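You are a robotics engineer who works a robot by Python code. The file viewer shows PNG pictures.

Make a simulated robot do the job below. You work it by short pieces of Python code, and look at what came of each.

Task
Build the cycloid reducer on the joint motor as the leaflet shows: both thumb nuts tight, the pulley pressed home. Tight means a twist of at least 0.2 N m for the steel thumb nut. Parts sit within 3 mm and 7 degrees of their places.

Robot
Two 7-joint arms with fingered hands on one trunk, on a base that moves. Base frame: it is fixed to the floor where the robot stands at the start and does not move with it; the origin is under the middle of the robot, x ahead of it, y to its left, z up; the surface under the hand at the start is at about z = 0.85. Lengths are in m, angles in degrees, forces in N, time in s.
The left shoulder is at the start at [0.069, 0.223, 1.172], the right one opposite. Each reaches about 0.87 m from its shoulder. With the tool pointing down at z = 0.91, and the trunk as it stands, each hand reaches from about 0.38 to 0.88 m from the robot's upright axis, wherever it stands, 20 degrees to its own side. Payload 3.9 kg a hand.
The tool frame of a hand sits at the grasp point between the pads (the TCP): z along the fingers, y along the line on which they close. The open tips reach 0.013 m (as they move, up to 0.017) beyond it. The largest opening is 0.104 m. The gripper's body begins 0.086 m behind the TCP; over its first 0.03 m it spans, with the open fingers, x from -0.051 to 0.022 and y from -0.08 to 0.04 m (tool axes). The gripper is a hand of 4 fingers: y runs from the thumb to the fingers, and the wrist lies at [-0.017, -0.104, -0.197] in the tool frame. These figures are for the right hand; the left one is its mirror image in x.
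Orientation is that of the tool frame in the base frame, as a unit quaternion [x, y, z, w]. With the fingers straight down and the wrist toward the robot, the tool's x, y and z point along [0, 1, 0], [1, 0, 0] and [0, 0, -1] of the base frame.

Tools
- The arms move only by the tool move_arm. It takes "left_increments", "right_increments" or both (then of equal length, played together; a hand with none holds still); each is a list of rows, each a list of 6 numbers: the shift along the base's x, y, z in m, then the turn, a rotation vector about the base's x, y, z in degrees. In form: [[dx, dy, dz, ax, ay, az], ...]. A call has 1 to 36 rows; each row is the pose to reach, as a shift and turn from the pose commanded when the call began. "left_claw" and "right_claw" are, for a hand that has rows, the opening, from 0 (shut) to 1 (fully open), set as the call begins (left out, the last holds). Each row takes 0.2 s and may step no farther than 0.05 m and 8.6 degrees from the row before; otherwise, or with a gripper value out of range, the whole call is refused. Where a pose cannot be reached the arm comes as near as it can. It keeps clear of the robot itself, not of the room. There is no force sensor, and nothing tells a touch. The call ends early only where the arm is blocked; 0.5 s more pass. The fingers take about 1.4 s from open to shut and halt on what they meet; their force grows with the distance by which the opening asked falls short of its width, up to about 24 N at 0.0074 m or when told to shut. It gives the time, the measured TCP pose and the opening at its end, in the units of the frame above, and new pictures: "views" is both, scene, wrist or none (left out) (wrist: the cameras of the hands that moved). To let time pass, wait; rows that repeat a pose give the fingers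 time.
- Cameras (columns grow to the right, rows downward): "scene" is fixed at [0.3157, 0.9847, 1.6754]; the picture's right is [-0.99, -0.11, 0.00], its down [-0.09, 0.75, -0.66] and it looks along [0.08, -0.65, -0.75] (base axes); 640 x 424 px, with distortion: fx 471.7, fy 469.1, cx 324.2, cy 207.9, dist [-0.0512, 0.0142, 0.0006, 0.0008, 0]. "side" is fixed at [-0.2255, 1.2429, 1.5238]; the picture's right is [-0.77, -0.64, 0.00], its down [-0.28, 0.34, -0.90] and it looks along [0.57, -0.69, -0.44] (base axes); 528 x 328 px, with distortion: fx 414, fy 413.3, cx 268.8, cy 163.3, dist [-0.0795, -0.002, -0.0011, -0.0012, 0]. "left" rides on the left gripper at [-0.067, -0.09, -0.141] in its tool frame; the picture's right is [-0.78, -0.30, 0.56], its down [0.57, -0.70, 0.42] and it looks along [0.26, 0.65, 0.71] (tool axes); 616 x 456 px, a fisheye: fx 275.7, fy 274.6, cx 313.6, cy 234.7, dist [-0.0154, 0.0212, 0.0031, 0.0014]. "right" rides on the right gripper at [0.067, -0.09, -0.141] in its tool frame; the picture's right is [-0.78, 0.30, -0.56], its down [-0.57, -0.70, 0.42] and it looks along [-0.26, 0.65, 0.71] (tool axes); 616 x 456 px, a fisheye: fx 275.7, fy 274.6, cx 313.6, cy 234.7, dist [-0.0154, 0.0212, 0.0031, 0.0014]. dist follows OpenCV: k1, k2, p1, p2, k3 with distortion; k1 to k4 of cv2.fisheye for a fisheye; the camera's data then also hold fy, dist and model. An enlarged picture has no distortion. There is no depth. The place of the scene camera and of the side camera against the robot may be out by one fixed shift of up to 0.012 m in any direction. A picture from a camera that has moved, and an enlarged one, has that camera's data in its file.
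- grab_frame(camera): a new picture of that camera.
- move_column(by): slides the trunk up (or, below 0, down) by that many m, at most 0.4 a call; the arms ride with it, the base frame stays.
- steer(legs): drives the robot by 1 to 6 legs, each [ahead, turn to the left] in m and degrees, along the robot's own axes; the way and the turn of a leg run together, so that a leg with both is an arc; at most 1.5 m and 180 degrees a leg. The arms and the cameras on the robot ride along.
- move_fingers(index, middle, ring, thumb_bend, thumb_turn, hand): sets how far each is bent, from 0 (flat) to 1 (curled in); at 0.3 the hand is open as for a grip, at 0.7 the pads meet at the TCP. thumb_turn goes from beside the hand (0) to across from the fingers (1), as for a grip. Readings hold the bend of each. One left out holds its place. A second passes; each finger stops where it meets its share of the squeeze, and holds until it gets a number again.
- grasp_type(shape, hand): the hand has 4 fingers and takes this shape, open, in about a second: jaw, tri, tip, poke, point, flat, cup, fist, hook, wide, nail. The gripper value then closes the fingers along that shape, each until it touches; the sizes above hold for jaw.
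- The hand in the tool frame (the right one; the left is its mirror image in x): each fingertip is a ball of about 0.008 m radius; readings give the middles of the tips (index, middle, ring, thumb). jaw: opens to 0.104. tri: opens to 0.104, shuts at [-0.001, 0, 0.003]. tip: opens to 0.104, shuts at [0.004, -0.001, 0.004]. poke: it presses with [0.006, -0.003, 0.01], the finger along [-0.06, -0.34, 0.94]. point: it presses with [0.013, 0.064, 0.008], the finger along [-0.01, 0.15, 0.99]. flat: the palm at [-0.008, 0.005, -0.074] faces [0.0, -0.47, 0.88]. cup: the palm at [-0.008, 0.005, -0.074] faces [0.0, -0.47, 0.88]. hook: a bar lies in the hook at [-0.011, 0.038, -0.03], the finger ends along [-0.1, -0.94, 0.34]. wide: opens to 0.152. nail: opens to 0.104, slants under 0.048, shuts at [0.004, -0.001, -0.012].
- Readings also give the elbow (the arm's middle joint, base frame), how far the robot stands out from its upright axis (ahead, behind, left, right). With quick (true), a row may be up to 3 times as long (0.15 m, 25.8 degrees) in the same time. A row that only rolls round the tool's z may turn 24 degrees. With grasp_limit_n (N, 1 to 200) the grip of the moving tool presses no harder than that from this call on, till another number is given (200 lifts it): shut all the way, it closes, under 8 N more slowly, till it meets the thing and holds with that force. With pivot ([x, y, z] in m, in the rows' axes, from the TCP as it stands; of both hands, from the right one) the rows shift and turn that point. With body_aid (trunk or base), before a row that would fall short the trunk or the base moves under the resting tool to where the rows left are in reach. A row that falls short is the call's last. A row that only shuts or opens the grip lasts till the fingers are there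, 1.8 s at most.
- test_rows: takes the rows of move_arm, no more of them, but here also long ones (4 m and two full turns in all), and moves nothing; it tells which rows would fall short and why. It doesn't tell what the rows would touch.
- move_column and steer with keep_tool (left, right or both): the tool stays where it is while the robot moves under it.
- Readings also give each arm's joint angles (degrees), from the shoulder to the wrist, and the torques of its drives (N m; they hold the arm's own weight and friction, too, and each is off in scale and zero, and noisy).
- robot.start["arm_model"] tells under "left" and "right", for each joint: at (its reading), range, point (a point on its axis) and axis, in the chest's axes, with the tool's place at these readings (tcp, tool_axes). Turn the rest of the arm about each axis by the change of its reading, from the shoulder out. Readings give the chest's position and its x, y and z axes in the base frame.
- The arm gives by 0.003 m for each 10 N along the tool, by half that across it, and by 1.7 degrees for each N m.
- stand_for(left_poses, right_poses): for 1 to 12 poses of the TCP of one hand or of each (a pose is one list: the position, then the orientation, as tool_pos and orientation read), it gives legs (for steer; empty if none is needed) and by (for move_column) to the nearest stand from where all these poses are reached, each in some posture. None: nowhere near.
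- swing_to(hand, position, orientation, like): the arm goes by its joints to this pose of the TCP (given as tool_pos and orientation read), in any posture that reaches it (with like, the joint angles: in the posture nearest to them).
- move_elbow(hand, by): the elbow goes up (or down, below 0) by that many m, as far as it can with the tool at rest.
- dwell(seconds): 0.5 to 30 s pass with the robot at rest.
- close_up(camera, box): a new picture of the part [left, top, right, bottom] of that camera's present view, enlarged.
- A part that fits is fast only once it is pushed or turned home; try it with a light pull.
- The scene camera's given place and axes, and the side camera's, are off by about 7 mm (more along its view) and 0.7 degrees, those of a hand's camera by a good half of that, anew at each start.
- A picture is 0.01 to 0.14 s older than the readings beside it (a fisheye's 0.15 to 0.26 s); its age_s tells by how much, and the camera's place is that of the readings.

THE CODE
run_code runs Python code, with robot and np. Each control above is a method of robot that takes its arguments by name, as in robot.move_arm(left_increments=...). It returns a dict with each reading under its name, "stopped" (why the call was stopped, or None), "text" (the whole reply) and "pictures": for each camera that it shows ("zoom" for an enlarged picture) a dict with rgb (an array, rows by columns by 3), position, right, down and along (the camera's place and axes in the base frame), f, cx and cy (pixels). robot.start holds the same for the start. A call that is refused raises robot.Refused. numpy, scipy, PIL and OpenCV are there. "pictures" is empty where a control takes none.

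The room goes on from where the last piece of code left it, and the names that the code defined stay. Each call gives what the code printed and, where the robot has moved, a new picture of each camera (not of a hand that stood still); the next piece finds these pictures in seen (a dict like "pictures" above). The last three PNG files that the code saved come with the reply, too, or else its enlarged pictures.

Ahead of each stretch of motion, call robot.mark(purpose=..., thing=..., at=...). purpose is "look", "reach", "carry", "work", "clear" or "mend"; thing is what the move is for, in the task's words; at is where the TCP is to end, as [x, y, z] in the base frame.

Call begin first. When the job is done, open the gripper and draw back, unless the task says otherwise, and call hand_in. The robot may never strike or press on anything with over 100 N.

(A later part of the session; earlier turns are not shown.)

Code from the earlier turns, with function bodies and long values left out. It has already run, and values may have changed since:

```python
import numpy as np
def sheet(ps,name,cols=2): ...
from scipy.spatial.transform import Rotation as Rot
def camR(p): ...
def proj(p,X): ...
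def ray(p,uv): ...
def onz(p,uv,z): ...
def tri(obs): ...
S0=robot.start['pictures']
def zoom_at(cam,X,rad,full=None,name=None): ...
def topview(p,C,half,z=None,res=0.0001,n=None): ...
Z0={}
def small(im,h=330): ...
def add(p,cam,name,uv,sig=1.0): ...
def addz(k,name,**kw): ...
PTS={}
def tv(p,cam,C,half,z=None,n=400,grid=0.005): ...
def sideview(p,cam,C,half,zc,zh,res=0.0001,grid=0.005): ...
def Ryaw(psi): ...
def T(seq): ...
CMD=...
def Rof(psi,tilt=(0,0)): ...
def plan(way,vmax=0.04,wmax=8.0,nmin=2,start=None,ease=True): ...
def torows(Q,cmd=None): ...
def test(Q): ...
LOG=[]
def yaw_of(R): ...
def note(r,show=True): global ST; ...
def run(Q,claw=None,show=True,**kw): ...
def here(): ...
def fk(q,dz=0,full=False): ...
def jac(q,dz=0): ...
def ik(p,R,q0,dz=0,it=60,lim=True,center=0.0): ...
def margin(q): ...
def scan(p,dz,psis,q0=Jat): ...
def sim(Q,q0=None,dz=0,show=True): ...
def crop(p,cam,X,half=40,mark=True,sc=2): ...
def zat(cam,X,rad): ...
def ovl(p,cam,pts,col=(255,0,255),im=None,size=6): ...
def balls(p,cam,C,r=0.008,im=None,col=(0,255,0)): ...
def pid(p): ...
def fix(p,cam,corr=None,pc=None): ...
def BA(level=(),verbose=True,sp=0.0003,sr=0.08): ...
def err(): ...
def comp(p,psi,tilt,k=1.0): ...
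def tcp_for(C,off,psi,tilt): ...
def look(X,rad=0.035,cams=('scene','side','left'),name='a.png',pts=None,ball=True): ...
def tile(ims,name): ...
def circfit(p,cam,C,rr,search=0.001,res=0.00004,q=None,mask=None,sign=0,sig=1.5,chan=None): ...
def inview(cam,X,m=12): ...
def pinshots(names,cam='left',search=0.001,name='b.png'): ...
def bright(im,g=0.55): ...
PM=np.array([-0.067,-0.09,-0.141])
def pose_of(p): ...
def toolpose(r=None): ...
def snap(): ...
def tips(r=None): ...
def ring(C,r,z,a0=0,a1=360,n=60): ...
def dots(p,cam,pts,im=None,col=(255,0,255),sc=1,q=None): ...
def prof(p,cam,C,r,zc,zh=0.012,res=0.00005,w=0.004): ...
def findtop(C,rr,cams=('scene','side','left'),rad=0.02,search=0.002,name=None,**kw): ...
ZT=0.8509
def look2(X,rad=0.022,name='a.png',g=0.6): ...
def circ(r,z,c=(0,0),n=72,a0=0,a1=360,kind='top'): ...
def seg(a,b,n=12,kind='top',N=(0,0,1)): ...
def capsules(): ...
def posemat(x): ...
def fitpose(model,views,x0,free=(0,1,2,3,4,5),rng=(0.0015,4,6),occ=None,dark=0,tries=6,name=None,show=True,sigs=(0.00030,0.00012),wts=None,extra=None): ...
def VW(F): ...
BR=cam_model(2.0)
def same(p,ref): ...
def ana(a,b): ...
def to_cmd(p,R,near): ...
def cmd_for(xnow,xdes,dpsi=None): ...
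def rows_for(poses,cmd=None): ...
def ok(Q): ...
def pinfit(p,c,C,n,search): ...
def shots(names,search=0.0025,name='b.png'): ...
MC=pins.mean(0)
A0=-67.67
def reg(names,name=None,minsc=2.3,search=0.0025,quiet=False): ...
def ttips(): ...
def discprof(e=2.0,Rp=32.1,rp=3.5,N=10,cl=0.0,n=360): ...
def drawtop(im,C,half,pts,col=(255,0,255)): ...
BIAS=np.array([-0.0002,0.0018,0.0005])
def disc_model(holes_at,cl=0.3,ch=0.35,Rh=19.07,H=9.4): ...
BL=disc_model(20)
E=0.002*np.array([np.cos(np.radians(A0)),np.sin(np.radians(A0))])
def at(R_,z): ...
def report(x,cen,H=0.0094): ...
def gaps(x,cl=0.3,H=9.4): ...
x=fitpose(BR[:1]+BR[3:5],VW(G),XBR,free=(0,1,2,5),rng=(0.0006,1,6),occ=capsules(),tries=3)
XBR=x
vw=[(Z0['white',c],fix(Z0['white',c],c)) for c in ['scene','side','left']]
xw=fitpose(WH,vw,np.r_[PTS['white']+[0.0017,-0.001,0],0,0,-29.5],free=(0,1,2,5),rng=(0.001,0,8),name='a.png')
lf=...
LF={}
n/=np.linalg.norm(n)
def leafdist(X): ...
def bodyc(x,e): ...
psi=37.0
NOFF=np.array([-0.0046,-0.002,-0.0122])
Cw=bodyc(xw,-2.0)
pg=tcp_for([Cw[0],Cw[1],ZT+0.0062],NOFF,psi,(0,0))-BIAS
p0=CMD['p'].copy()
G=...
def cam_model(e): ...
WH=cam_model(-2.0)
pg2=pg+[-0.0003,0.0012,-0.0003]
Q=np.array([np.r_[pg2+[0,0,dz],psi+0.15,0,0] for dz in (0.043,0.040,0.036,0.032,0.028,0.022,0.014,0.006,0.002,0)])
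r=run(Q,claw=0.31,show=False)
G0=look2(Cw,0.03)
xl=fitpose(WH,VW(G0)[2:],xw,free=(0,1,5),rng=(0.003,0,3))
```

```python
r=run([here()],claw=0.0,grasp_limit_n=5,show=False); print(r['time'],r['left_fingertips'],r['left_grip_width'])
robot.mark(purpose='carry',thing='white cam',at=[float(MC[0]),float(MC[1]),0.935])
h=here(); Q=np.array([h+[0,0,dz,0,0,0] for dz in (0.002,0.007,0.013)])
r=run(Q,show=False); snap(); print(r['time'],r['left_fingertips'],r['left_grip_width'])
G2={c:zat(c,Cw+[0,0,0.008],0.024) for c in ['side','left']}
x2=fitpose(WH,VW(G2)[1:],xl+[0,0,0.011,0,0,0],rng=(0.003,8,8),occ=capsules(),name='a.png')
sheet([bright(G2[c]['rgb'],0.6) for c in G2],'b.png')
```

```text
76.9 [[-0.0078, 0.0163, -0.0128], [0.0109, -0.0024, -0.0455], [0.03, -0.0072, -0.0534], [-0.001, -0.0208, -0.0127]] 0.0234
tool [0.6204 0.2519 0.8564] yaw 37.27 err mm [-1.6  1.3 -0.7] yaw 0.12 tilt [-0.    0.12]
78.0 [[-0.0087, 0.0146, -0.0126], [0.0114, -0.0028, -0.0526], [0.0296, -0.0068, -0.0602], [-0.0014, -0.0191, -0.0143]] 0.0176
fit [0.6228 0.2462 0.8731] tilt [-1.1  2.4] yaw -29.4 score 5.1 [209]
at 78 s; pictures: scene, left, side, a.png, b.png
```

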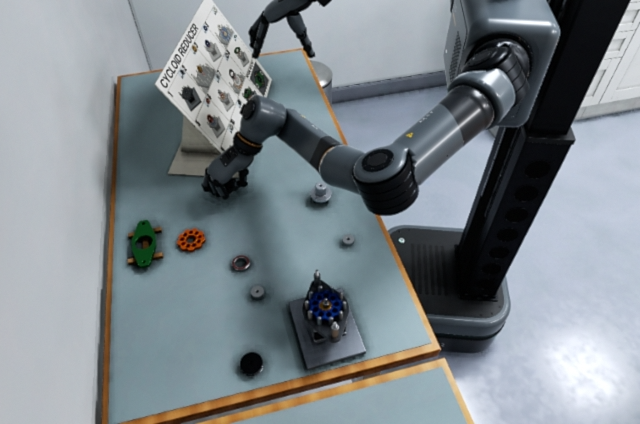

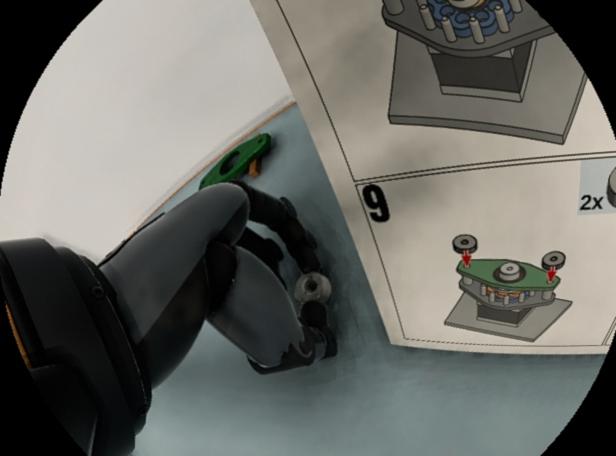

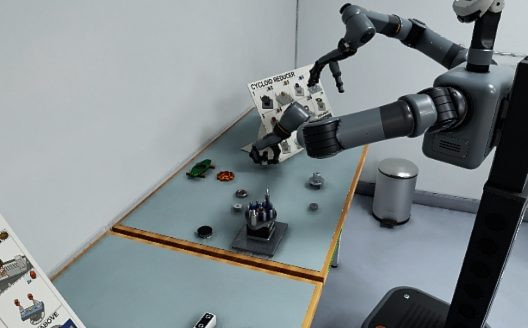

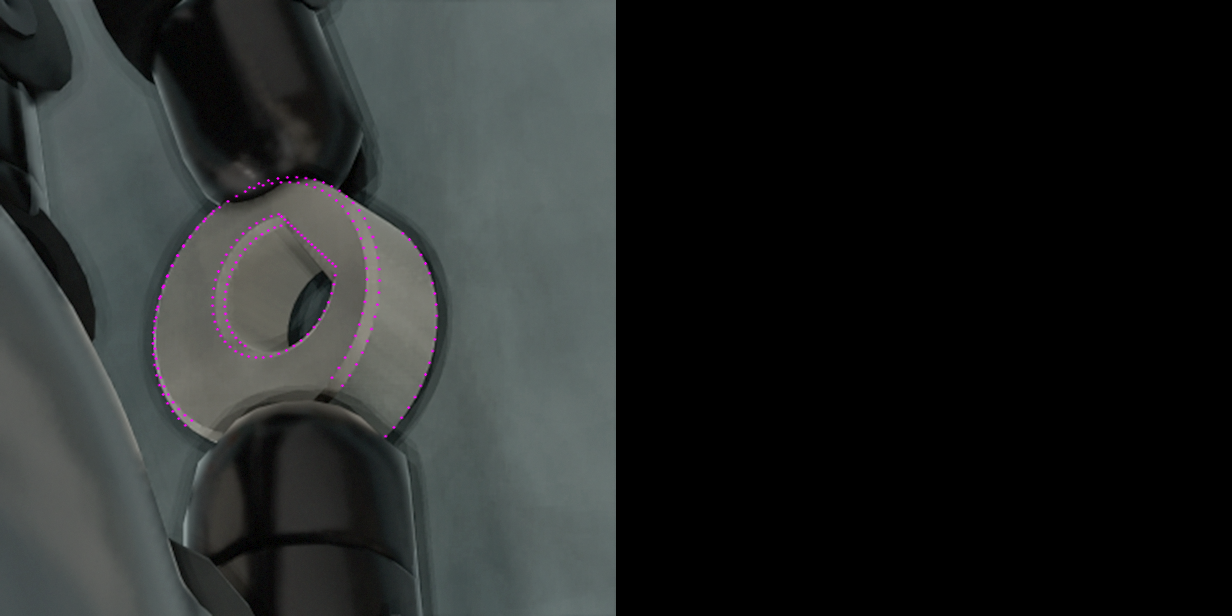

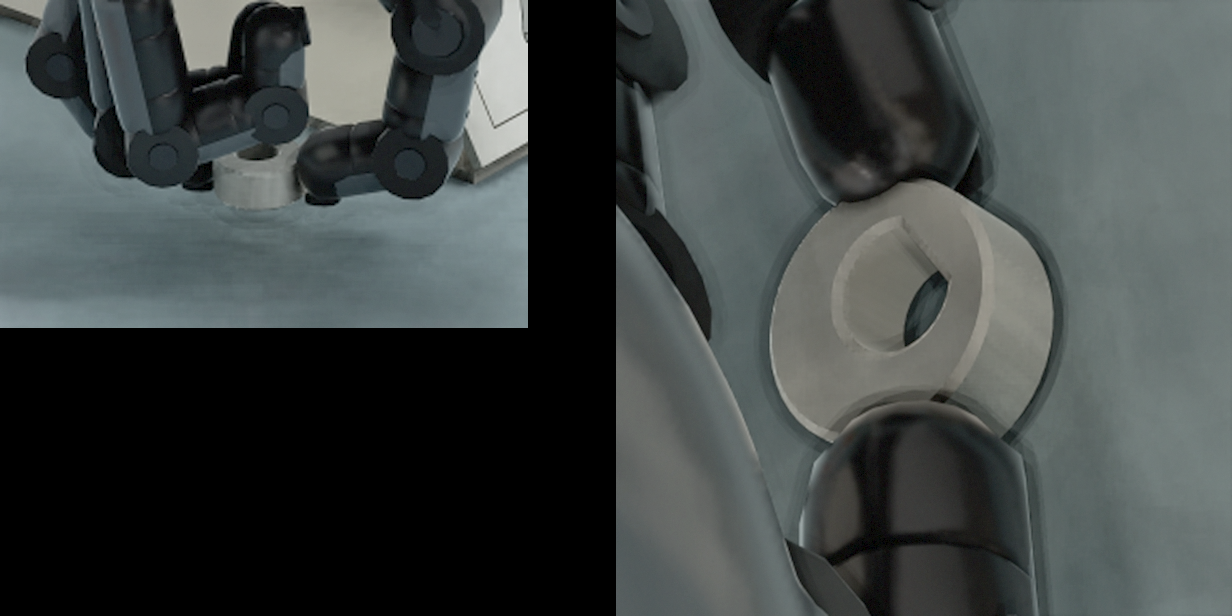

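```python
def as_cmdframe(x):
    y=np.array(x,float); y[:3]+=CMD['p']+BIAS-toolpose()[0]; return y
xd=np.array([MC[0],MC[1],0.9735,0,0,A0])
g=cmd_for(as_cmdframe(x2),xd); print(g)
p0=CMD['p'].copy()
Q=plan([(p0+[-0.012,0.025,0.035],37),([0.53,0.40,0.965],24),([0.40,0.555,0.985],4,g[2]),(g[0]+[0,0,0.014],g[1],g[2]),g],vmax=0.036)
if ok(Q):
    r=run(Q,show=False); snap(); print(r['time'],r['left_fingertips'],r['left_joint angles'])
    reg(['pin0','pin1','pin2','pin3','pin9','stud1','nutA','nutB'],name='b.png',search=0.003)
    G={c:zat(c,xd[:3]-[0,0,0.012],0.028) for c in ['side','left']}
    x=fitpose(WH,VW(G),xd,rng=(0.003,6,6),occ=capsules(),name='a.png'); print((x[:3]-xd[:3])*1000,x[5]-xd[5])
```

```text
(array([0.3611, 0.5764, 0.9564]), -1.1005447820822751, array([-2.5691, -0.6286]))
15 rows: every row is in reach
tool [0.3597 0.5764 0.9564] yaw -1.08 err mm [-1.4 -0.   0. ] yaw 0.01 tilt [-0.   -0.06]
81.6 [[-0.0087, 0.0146, -0.0126], [0.0113, -0.0034, -0.0548], [0.0299, -0.0056, -0.0621], [-0.0014, -0.0191, -0.0143]] [65.2, 139.7, -93.8, 119.9, 127.9, -26.9, -27.0]
pin0 [-0.25 -1.06] s 4.4 | pin1 [-0.41 -1.14] s 4.5 | pin2 [-0.57 -1.11] s 3.4 | pin3 [-0.66 -1.01] s 3.5 | pin9 [-2.54 -0.27] s 2.3 | stud1 [-0.03 -1.16] s 3.3 | nutA [-0.29 -1.96] s 3.6 | nutB [ 0.52 -1.03] s 3.9 | 
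reg [ 0.01  0.07 -0.1 ] [ 1.03  1.25 -1.  ] res [0.2 0.1 0.3 0.3 0.3 0.1 0.4]
fit [0.3588 0.5725 0.9714] tilt [-0.8  0.2] yaw -73.0 score 6.8 [238, 226]
[-0.9322  0.2323 -2.0749] -5.313366012760369
at 82 s; pictures: scene, left, side, b.png, a.png
```

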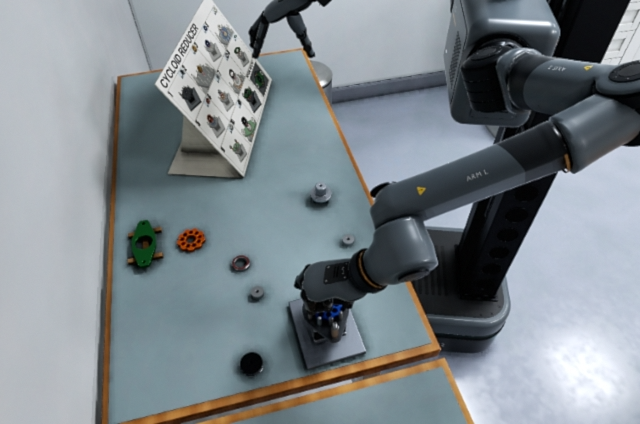

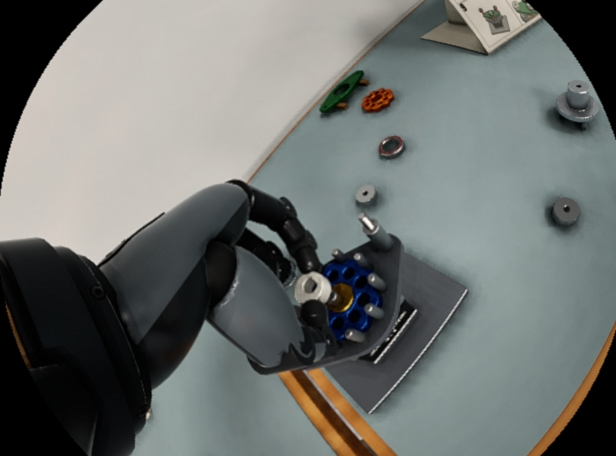

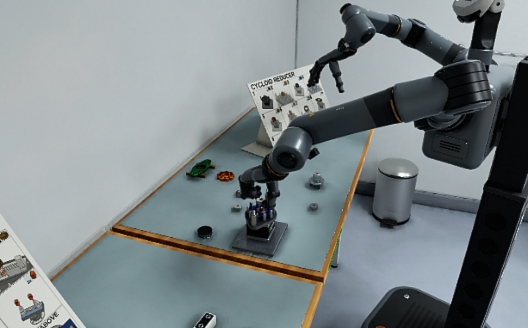

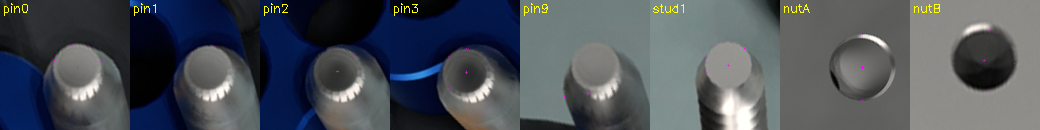

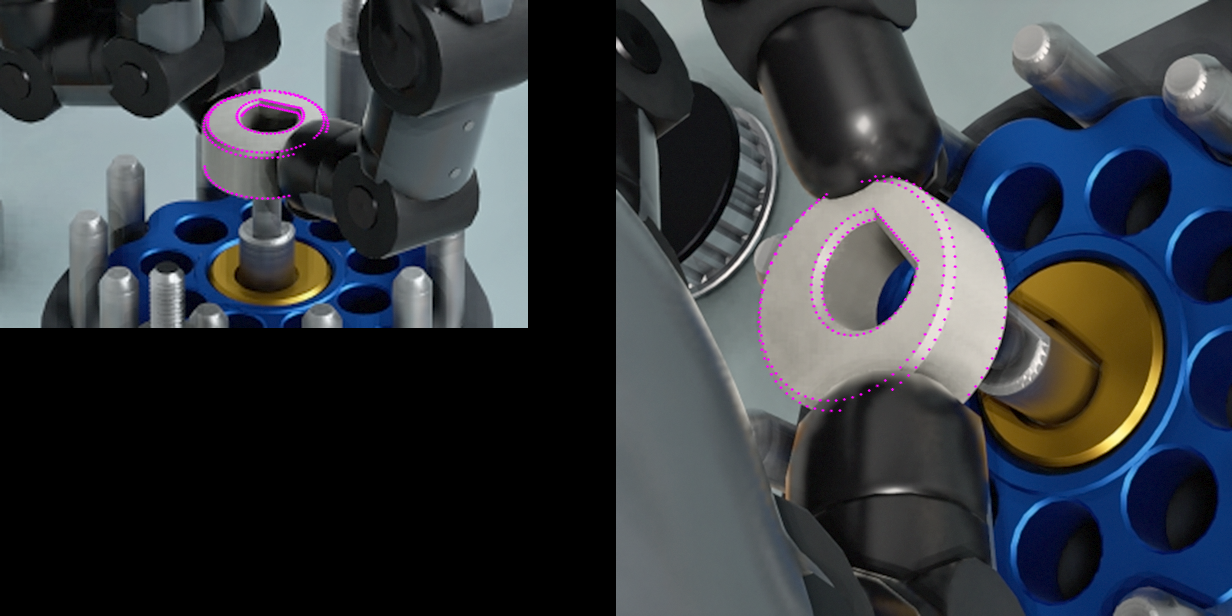

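```python
xd=np.array([MC[0],MC[1],0.9585,0,0,A0-1.5])
g=cmd_for(x,xd); print(g)
Q=plan([(g[0]+[0,0,0.009],g[1],g[2]),g],vmax=0.007,wmax=3)
r=run(Q,show=False); snap(); print(r['time'],r['left_fingertips'])
VIS=['pin0','pin1','pin2','pin9','stud1','nutA','nutB','tip']
reg(VIS,search=0.003)
G={c:zat(c,xd[:3]-[0,0,0.006],0.028) for c in ['side','left']}
x=fitpose(WH,VW(G),xd,rng=(0.002,4,4),occ=capsules(),name='a.png'); print((x[:3]-xd[:3])*1000,x[5]-A0)
```

```text
(array([0.3618, 0.5765, 0.9435]), 2.694837477133275, array([-2.7617,  0.1266]))
tool [0.3615 0.5776 0.9433] yaw 2.51 err mm [-0.3  1.1 -0.2] yaw -0.18 tilt [-0.18 -0.17]
82.7 [[-0.0087, 0.0146, -0.0126], [0.0113, -0.0034, -0.0548], [0.0299, -0.0056, -0.0621], [-0.0014, -0.0191, -0.0143]]
pin0 [-0.84 -1.45] s 4.5 | pin1 [-0.73 -1.45] s 4.2 | pin2 [-0.57 -1.55] s 3.3 | pin9 [-3.14 -1.01] s 2.5 | stud1 [-1.1  -1.25] s 2.9 | nutA [-0.31 -0.22] s 3.7 | nutB [-0.5  -1.32] s 4.0 | tip [-2.18 -1.55] s 3.0 | 
reg [0.02 0.1  0.04] [-0.11  1.12  1.32] res [ 0.5  0.1  0.2 18.5  0.9  0.4  1.  12.2]
fit [0.3604 0.5738 0.9594] tilt [ 0.2 -0.8] yaw -70.5 score 8.5 [219, 209]
[0.6555 1.5631 0.87  ] -2.8362011131680163
at 83 s; pictures: scene, left, side, a.png
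```

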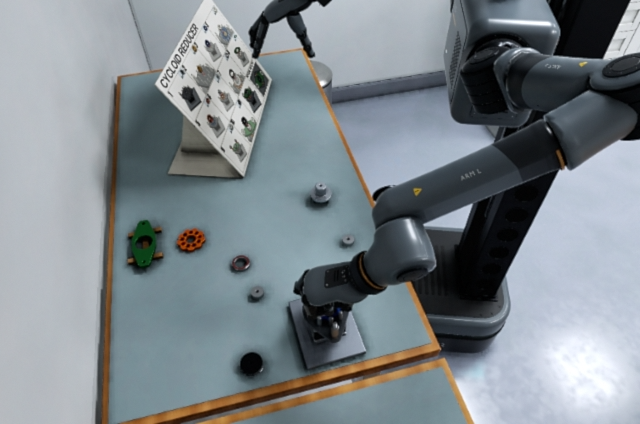

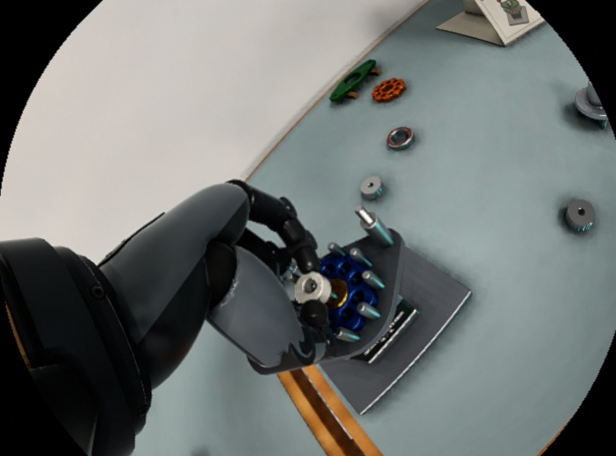

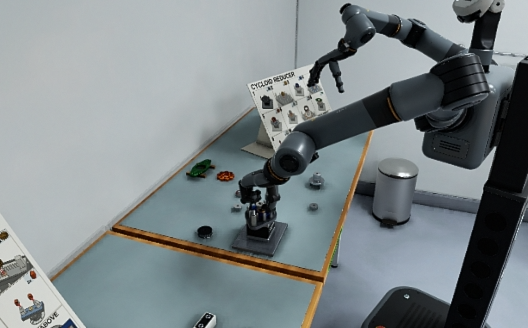

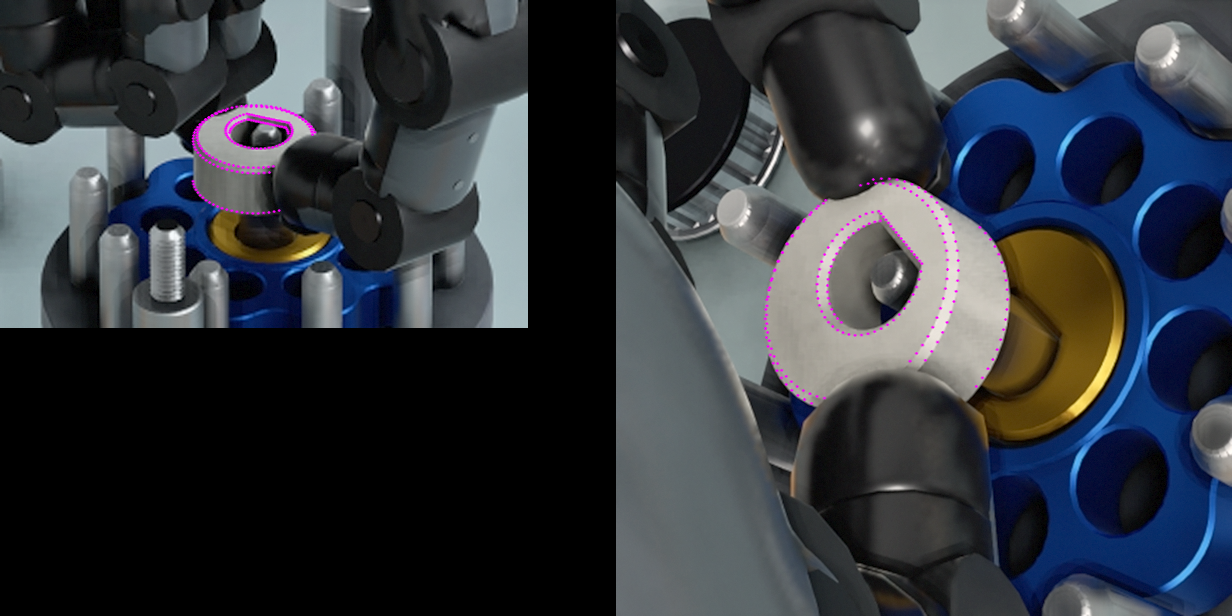

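```python
xd=np.array([MC[0],MC[1],0.9528,0,0,A0-1.5]); xx=x.copy(); xx[3:5]=0
g=cmd_for(xx,xd)
Q=np.array([np.r_[g[0]+[0,0,dz],g[1],g[2]] for dz in (0.0060,0.0050,0.0035,0.0017,0)])
r=run(Q,show=False); snap(); print(r['time'],r['left_fingertips'],r['left_joint torques'],LOG[-2]['left_joint torques'])
VIS=['pin0','pin1','pin2','stud1','nutA','nutB','tip']
reg(VIS,search=0.003)
G={c:zat(c,xd[:3]-[0,0,0.003],0.032) for c in ['side','left']}
x=fitpose(WH,VW(G),xd+[0,0,0.002,0,0,0],rng=(0.003,4,4),occ=capsules(),name='a.png'); print((x[:3]-xd[:3])*1000,x[5]-A0)
```

```text
tool [0.3604 0.5754 0.9393] yaw 4.09 err mm [-0.7  0.4  2.4] yaw 0.06 tilt [-0.14 -0.03]
83.9 [[-0.008, 0.0147, -0.0124], [0.0109, -0.0012, -0.0558], [0.0302, -0.0053, -0.0628], [0.0009, -0.0173, -0.0131]] [1.85, 5.82, 7.19, -2.32, -0.38, 0.18, 0.0] [3.09, 6.98, 8.81, -4.59, -0.68, 0.9, 0.01]
pin0 [-1.12 -2.17] s 4.3 | pin1 [-1.08 -2.19] s 4.3 | pin2 [-1.02 -2.3 ] s 3.3 | stud1 [-1.22 -2.01] s 2.9 | nutA [-0.64 -1.48] s 3.9 | nutB [-0.72 -1.91] s 3.9 | tip [-1.1  -2.34] s 4.6 | 
reg [-0.01  0.1  -0.03] [0.64 1.95 0.61] res [0.1 0.3 0.7 0.8 0.2 0.5 0.3]
fit [0.3593 0.5726 0.9553] tilt [-1.6 -2.2] yaw -70.7 score 9.0 [220, 208]
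[-0.3697  0.3452  2.459 ] -2.9878164625161645
at 84 s; pictures: scene, left, side, a.png
```

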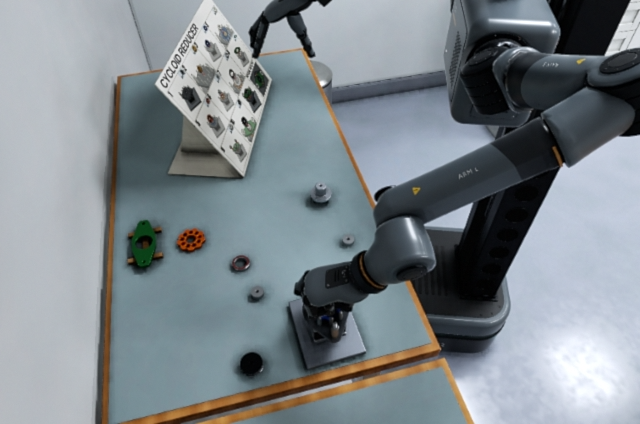

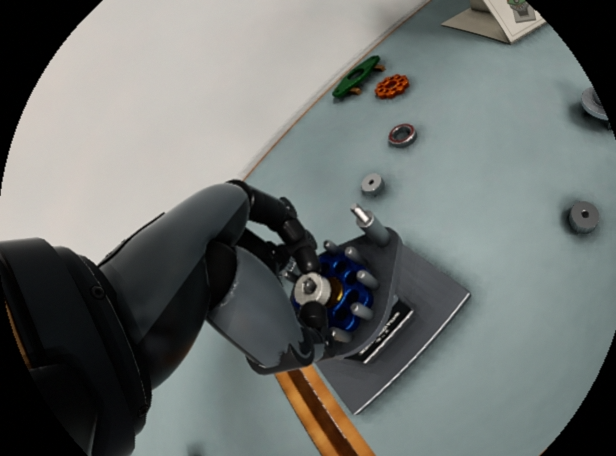

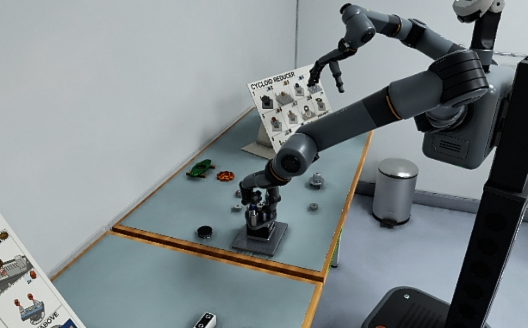

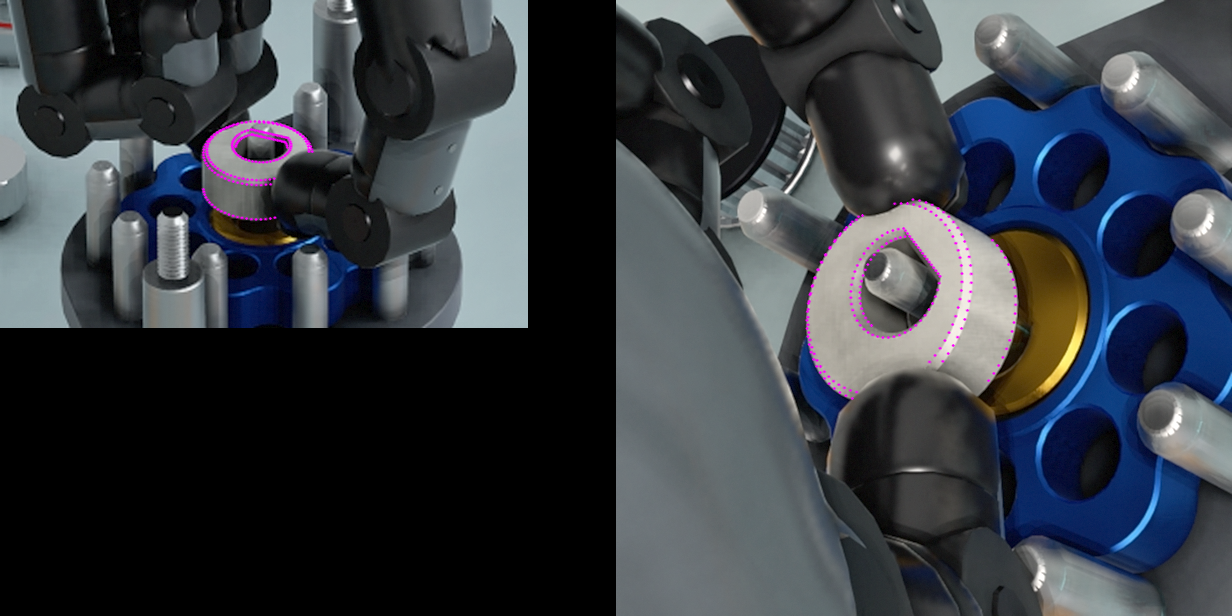

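```python
piv=x[:3]-0.0098*posemat(x)[:,2]-[0,0,0.0025]
D=Rot.from_rotvec(np.radians([1.8,3.2,1.0])).as_matrix()
g=to_cmd(piv+D@(CMD['p']-piv)+[0,0,-0.0012],D@CMD['R'],CMD['psi']); print(g)
Q=plan([g],wmax=1.5,nmin=3)
r=run(Q,show=False); snap(); print(r['time'],r['left_fingertips'],r['left_joint torques'])
reg(VIS,search=0.003)
G={c:zat(c,xd[:3]-[0,0,0.003],0.032) for c in ['side','left']}
x=fitpose(WH,VW(G),xd,rng=(0.003,4,4),occ=capsules(),name='a.png'); print((x[:3]-xd[:3])*1000,x[5]-A0)
```

```text
(array([0.3607, 0.5752, 0.9357]), 4.978682171730341, array([0.2874, 2.1727]))
tool [0.3602 0.5761 0.9404] yaw 4.96 err mm [-0.5  0.9  4.7] yaw -0.00 tilt [-0.48  0.14]
85.0 [[-0.0084, 0.0139, -0.0124], [0.0109, -0.0012, -0.0558], [0.0302, -0.0053, -0.0628], [0.0002, -0.0193, -0.013]] [1.42, 7.78, 5.55, -3.64, -0.53, -0.05, -0.08]
pin0 [-0.55  0.16] s 3.6 | pin1 [-0.58  0.13] s 3.5 | pin2 [-2.18 -3.34] s 2.9 | stud1 [-0.42  0.19] s 2.7 | nutA [-0.8  -0.08] s 3.8 | nutB [-0.87  0.2 ] s 4.0 | tip [-0.49  0.28] s 3.8 | 
reg [ 0.   -0.09  0.  ] [ 0.69 -0.08 -0.22] res [ 0.2  0.5 35.3  0.5  0.3  0.5  0.3]
fit [0.3596 0.5706 0.9556] tilt [4.3 0.2] yaw -70.7 score 8.3 [209, 202]
[-0.1358 -1.6043  2.8155] -3.0172671008823784
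at 85 s; pictures: scene, side, a.png
```

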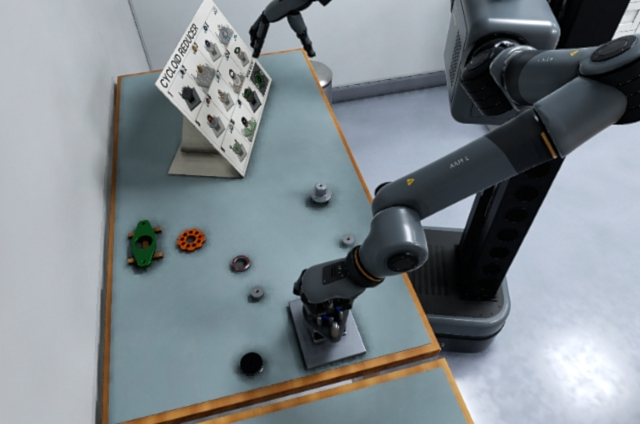

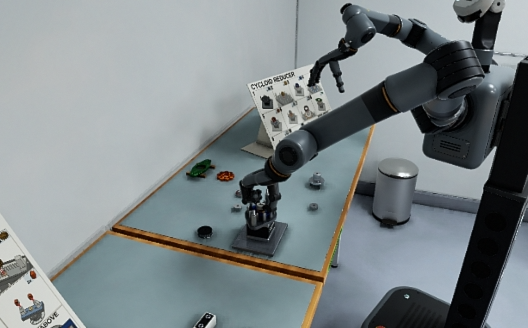

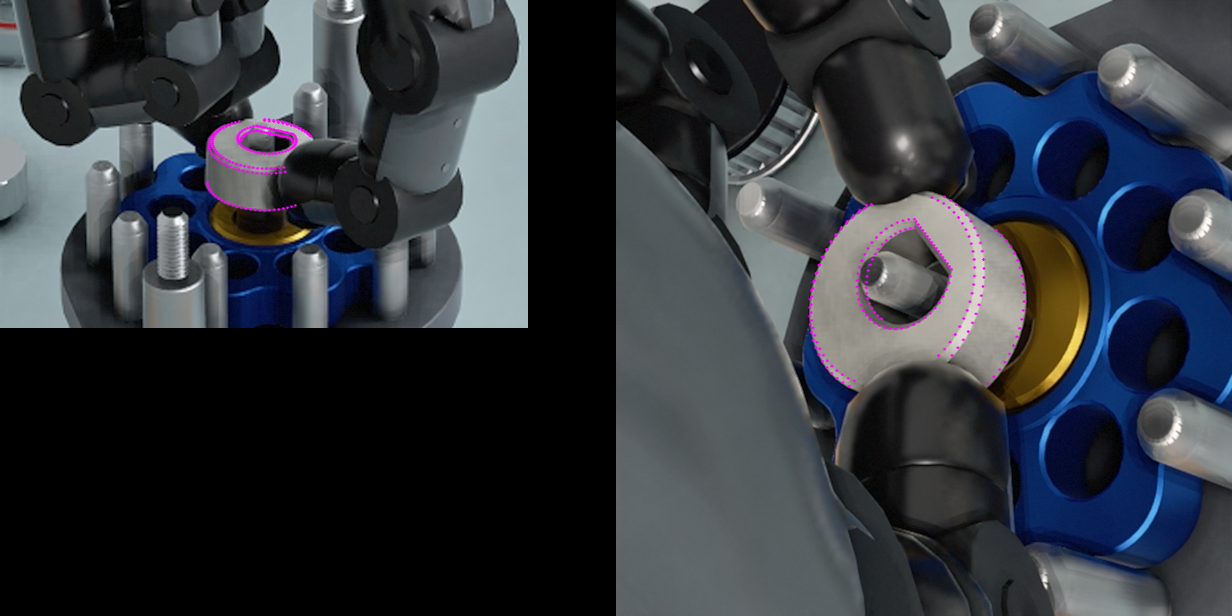

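```python
h=here()+[0.0002,0.0006,0.0032,0,-0.8,0]
r=run([h,h],show=False); snap(); print(r['time'],r['left_joint torques'])
reg(['pin0','pin1','stud1','nutA','nutB','tip'],search=0.003)
G={c:zat(c,xd[:3]-[0,0,0.003],0.032) for c in ['side','left']}
x=fitpose(WH,VW(G),xd+[0,0,0.002,2,0,0],rng=(0.002,4,4),occ=capsules()); report(x,MC[:2],0.0098)
```

```text
tool [0.3608 0.575  0.9395] yaw 4.68 err mm [-0.1 -0.8  0.5] yaw -0.29 tilt [-0.06  0.12]
85.5 [1.45, 8.68, 7.22, -4.21, -0.74, 0.42, 0.02]
pin0 [-0.8  -1.31] s 3.4 | pin1 [-0.78 -1.28] s 3.3 | stud1 [-0.94 -1.16] s 2.8 | nutA [-0.79 -0.78] s 3.9 | nutB [-0.27 -1.57] s 4.0 | tip [-0.73 -1.42] s 3.9 | 
reg [0.03 0.09 0.11] [0.42 1.13 0.48] res [0.3 0.4 0.7 0.2 1.1 0.3]
fit [0.3599 0.5705 0.9556] tilt [4.7 0.5] yaw -69.0 score 8.4 [227, 217]
top [ 0.14 -1.76  6.08] tilt 4.8 low side -84 bottom [ 0.06 -0.95 -3.69]
at 86 s; pictures: scene, side, 541_zoom.png, 542_zoom.png, 543_zoom.png
```

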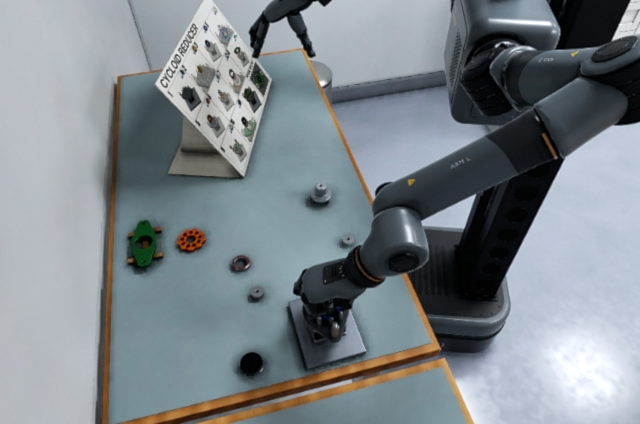

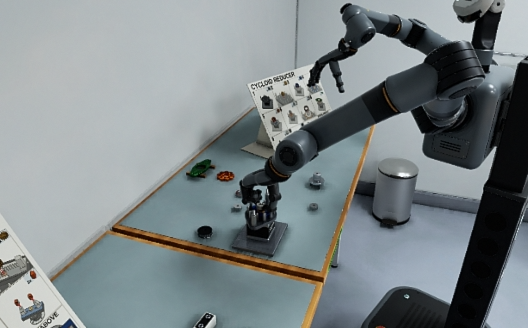

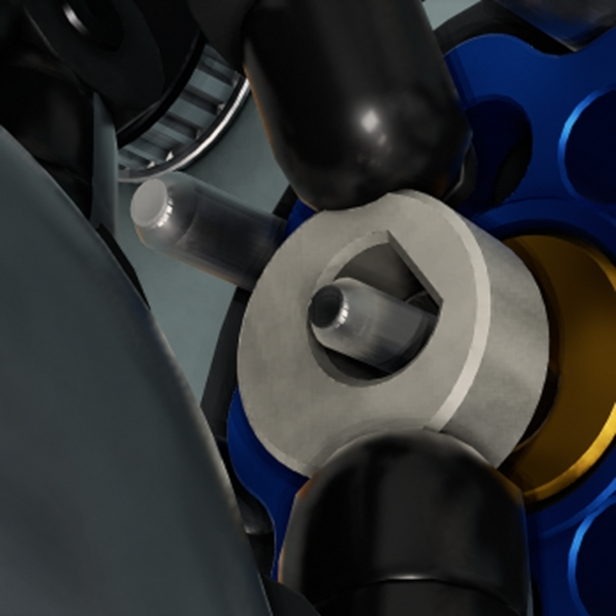

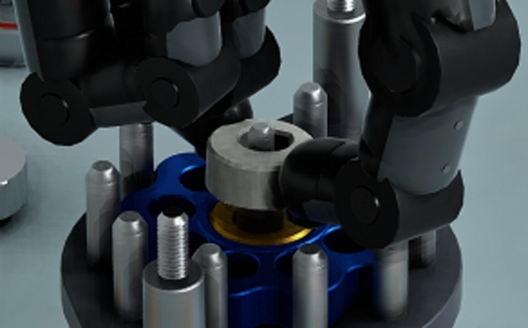

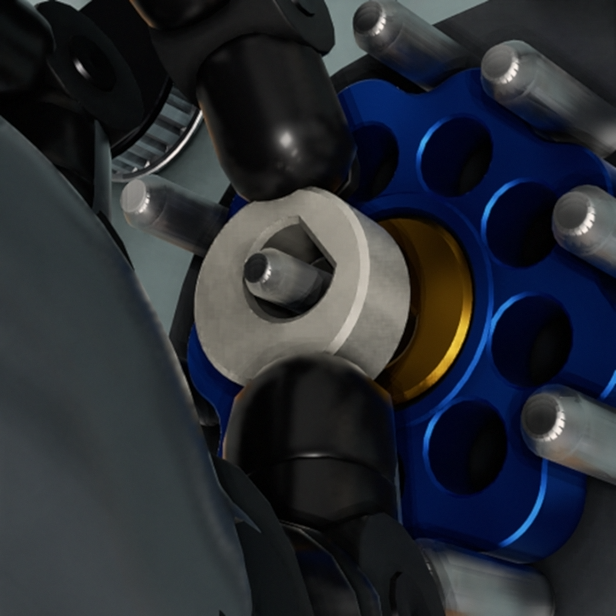

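```python
piv=x[:3]-0.0098*posemat(x)[:,2]
D=Rot.from_rotvec(np.radians([-2.6,0,0])).as_matrix()
g=to_cmd(piv+D@(CMD['p']-piv)+[0,0.0009,0.0004],D@CMD['R'],CMD['psi'])
Q=plan([g],wmax=1.5,nmin=2)
r=run(Q,show=False); snap(); print(r['time'],r['left_joint torques'])
reg(['pin0','pin1','stud1','nutA','nutB','tip'],search=0.003)
G={c:zat(c,xd[:3]-[0,0,0.003],0.032) for c in ['side','left']}
x=fitpose(WH,VW(G),xd+[0,0,0.002,1,0,0],rng=(0.002,4,4),occ=capsules(),name='a.png'); report(x,MC[:2],0.0098)
```

```text
tool [0.3602 0.5751 0.9403] yaw 4.87 err mm [-0.7 -1.3  1.2] yaw -0.12 tilt [-0.22  0.07]
86.2 [2.17, 7.39, 7.67, -5.17, -0.9, 0.51, -0.03]
pin0 [-0.57 -0.98] s 3.7 | pin1 [-0.7 -1. ] s 3.6 | stud1 [-0.14 -0.52] s 2.6 | nutA [-2.45  0.38] s 1.3 | nutB [ 0.52 -2.9 ] s 4.0 | tip [-0.93 -0.95] s 4.0 | 
reg [1.12 0.05 0.03] [ 0.95  1.1  -0.25] res [0.1 0.5 0.2 0.5 0.4]
fit [0.36   0.5711 0.9558] tilt [2.1 0.2] yaw -67.7 score 8.4 [225, 210]
top [ 0.3  -1.09  6.33] tilt 2.1 low side -83 bottom [ 0.26 -0.74 -3.47]
at 86 s; pictures: scene, side, a.png
```

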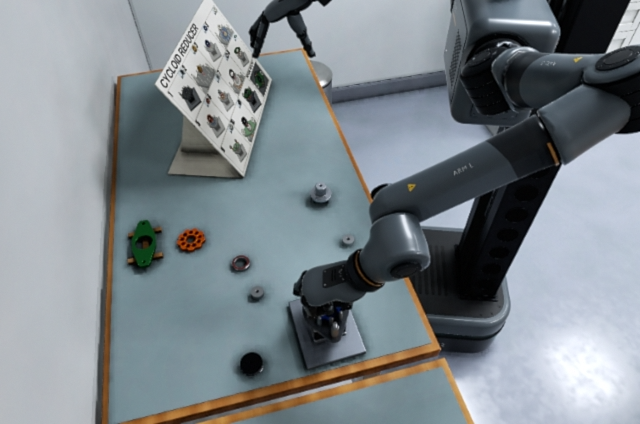

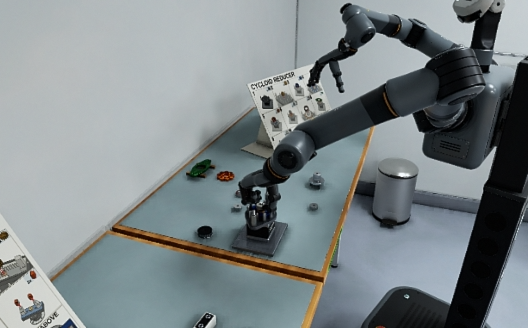

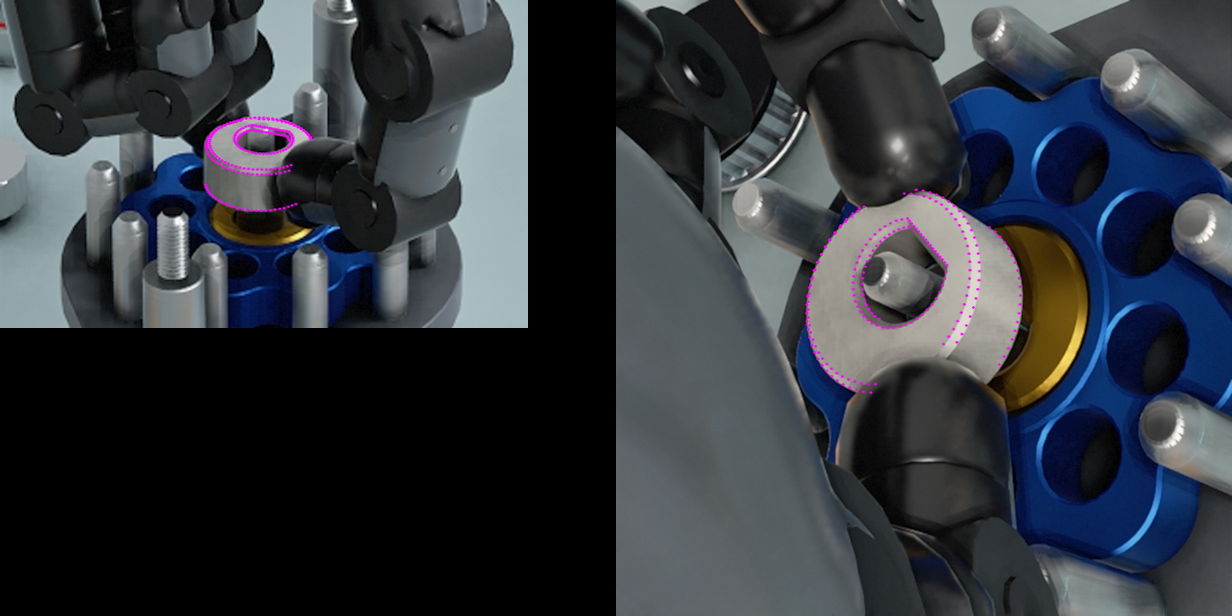

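```python
h=here()+[-0.0002,0.0011,0,0,0,0]
r=run([h,h],show=False); snap(); print(r['time'],r['left_joint torques'])
reg(['pin0','pin1','stud1','nutA','nutB','tip'],search=0.003)
G={c:zat(c,xd[:3]-[0,0,0.003],0.032) for c in ['side','left']}
x=fitpose(WH,VW(G),xd+[0,0,0.002,1,0,0],rng=(0.002,4,4),occ=capsules()); report(x,MC[:2],0.0098)
cb=x[:3]-0.0098*posemat(x)[:,2]
if np.linalg.norm(cb[:2]-MC[:2])<0.00045:
    robot.mark(purpose='clear',thing='white cam',at=[float(v) for v in CMD['p']])
    r=run([here(),here()],claw=0.29,show=False); snap(); print(r['time'],r['left_fingertips'])
    G={c:zat(c,MC-[0,0,0.004],0.032) for c in ['side','left']}
sheet([bright(G[c]['rgb'],0.7) for c in G],'a.png')
```

```text
tool [0.3601 0.5753 0.9403] yaw 4.81 err mm [-0.6 -2.2  1.2] yaw -0.18 tilt [-0.23  0.06]
86.8 [1.7, 7.83, 7.58, -5.07, -0.97, 0.61, 0.02]
pin0 [-0.86 -1.27] s 4.1 | pin1 [-0.89 -1.3 ] s 4.0 | stud1 [-0.86 -1.22] s 2.8 | nutA [-0.72 -1.32] s 3.8 | nutB [-0.7  -1.17] s 4.2 | tip [-0.82 -1.27] s 3.7 | 
reg [ 0.02  0.02 -0.02] [0.83 1.24 0.04] res [0.1 0.5 0.2 0.1 0.3 0.4]
fit [0.3597 0.5715 0.956 ] tilt [1.2 0.1] yaw -69.4 score 8.7 [224, 209]
top [-0.02 -0.72  6.51] tilt 1.2 low side -83 bottom [-0.04 -0.52 -3.29]
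at 87 s; pictures: scene, side, a.png
```

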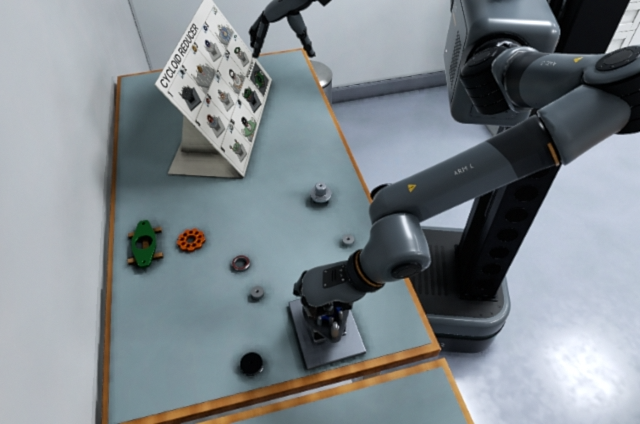

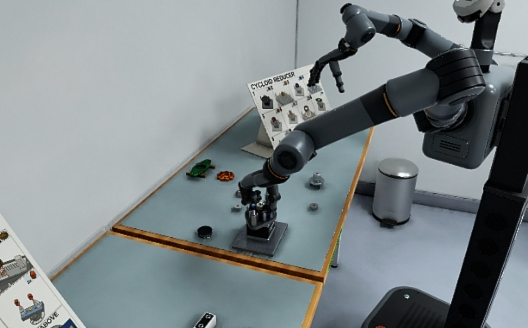

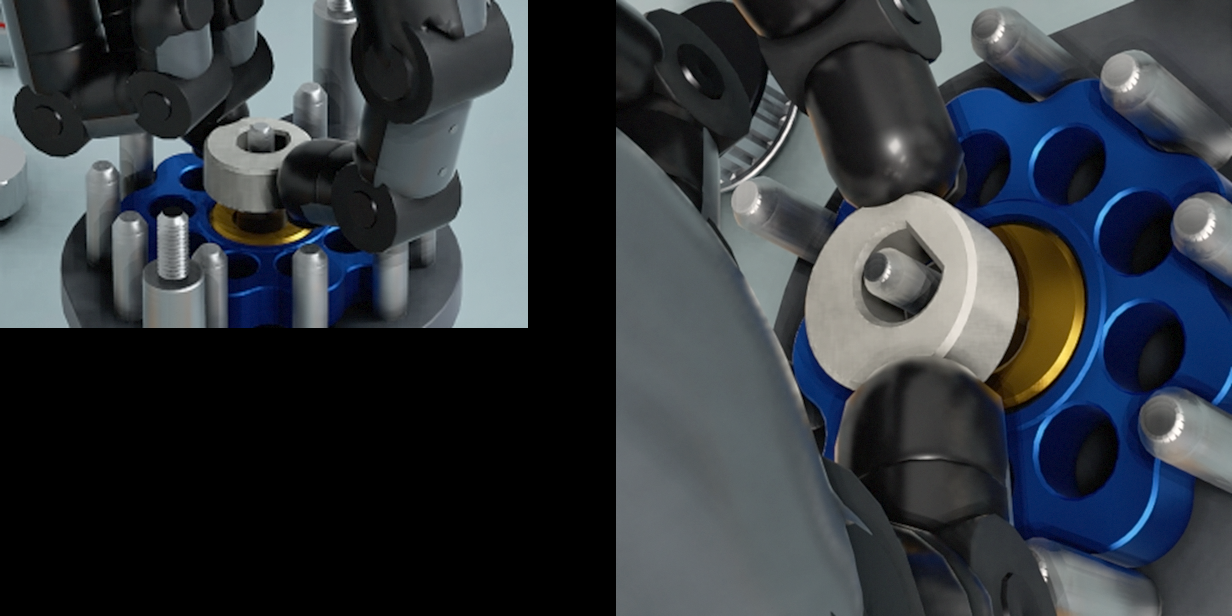

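```python
piv=x[:3]; D=Rot.from_rotvec(np.radians([0,0,-1.3])).as_matrix()
g=to_cmd(piv+D@(CMD['p']-piv)+[0.0,-0.0017,0.0002],D@CMD['R'],CMD['psi'])
r=run(plan([g],nmin=2),show=False); snap()
reg(['pin0','pin1','stud1','nutA','nutB','tip'],search=0.003)
G={c:zat(c,xd[:3]-[0,0,0.003],0.032) for c in ['side','left']}
x=fitpose(WH,VW(G),x,rng=(0.0015,3,3),occ=capsules(),tries=3); report(x,MC[:2],0.0098)
cb=x[:3]-0.0098*posemat(x)[:,2]
if np.linalg.norm(cb[:2]-MC[:2])<0.0007:
    robot.mark(purpose='clear',thing='white cam',at=[float(v) for v in CMD['p']])
    r=run([here(),here()],claw=0.29,show=False); snap(); print(r['time'],r['left_fingertips'])
    G={c:zat(c,MC-[0,0,0.004],0.032) for c in ['side','left']}
sheet([bright(G[c]['rgb'],0.7) for c in G],'a.png')
```

```text
tool [0.3602 0.5767 0.9401] yaw 3.68 err mm [-0.6  0.9  0.8] yaw -0.01 tilt [-0.3   0.06]
pin0 [-0.93 -0.22] s 4.3 | pin1 [-0.95 -0.07] s 4.1 | stud1 [-1.03 -0.23] s 2.9 | nutA [-2.37 -0.16] s 3.7 | nutB [-1.25 -1.32] s 4.0 | tip [-0.63 -0.1 ] s 4.1 | 
reg [ 0.05 -0.04  0.45] [ 0.84  0.37 -0.06] res [0.1 0.3 0.4 0.2 0.  0.5]
fit [0.3596 0.5717 0.9558] tilt [1.1 0.1] yaw -69.0 score 8.6 [224, 220]
top [-0.16 -0.55  6.35] tilt 1.2 low side -84 bottom [-0.18 -0.36 -3.45]
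tool [0.3599 0.5765 0.9392] yaw 3.77 err mm [-1.   0.7 -0.1] yaw 0.08 tilt [-0.08 -0.06]
89.2 [[-0.0091, 0.019, -0.0124], [0.0113, -0.0037, -0.0498], [0.0298, -0.0066, -0.0576], [-0.0002, -0.0223, -0.0142]]
at 89 s; pictures: scene, left, side, a.png
```

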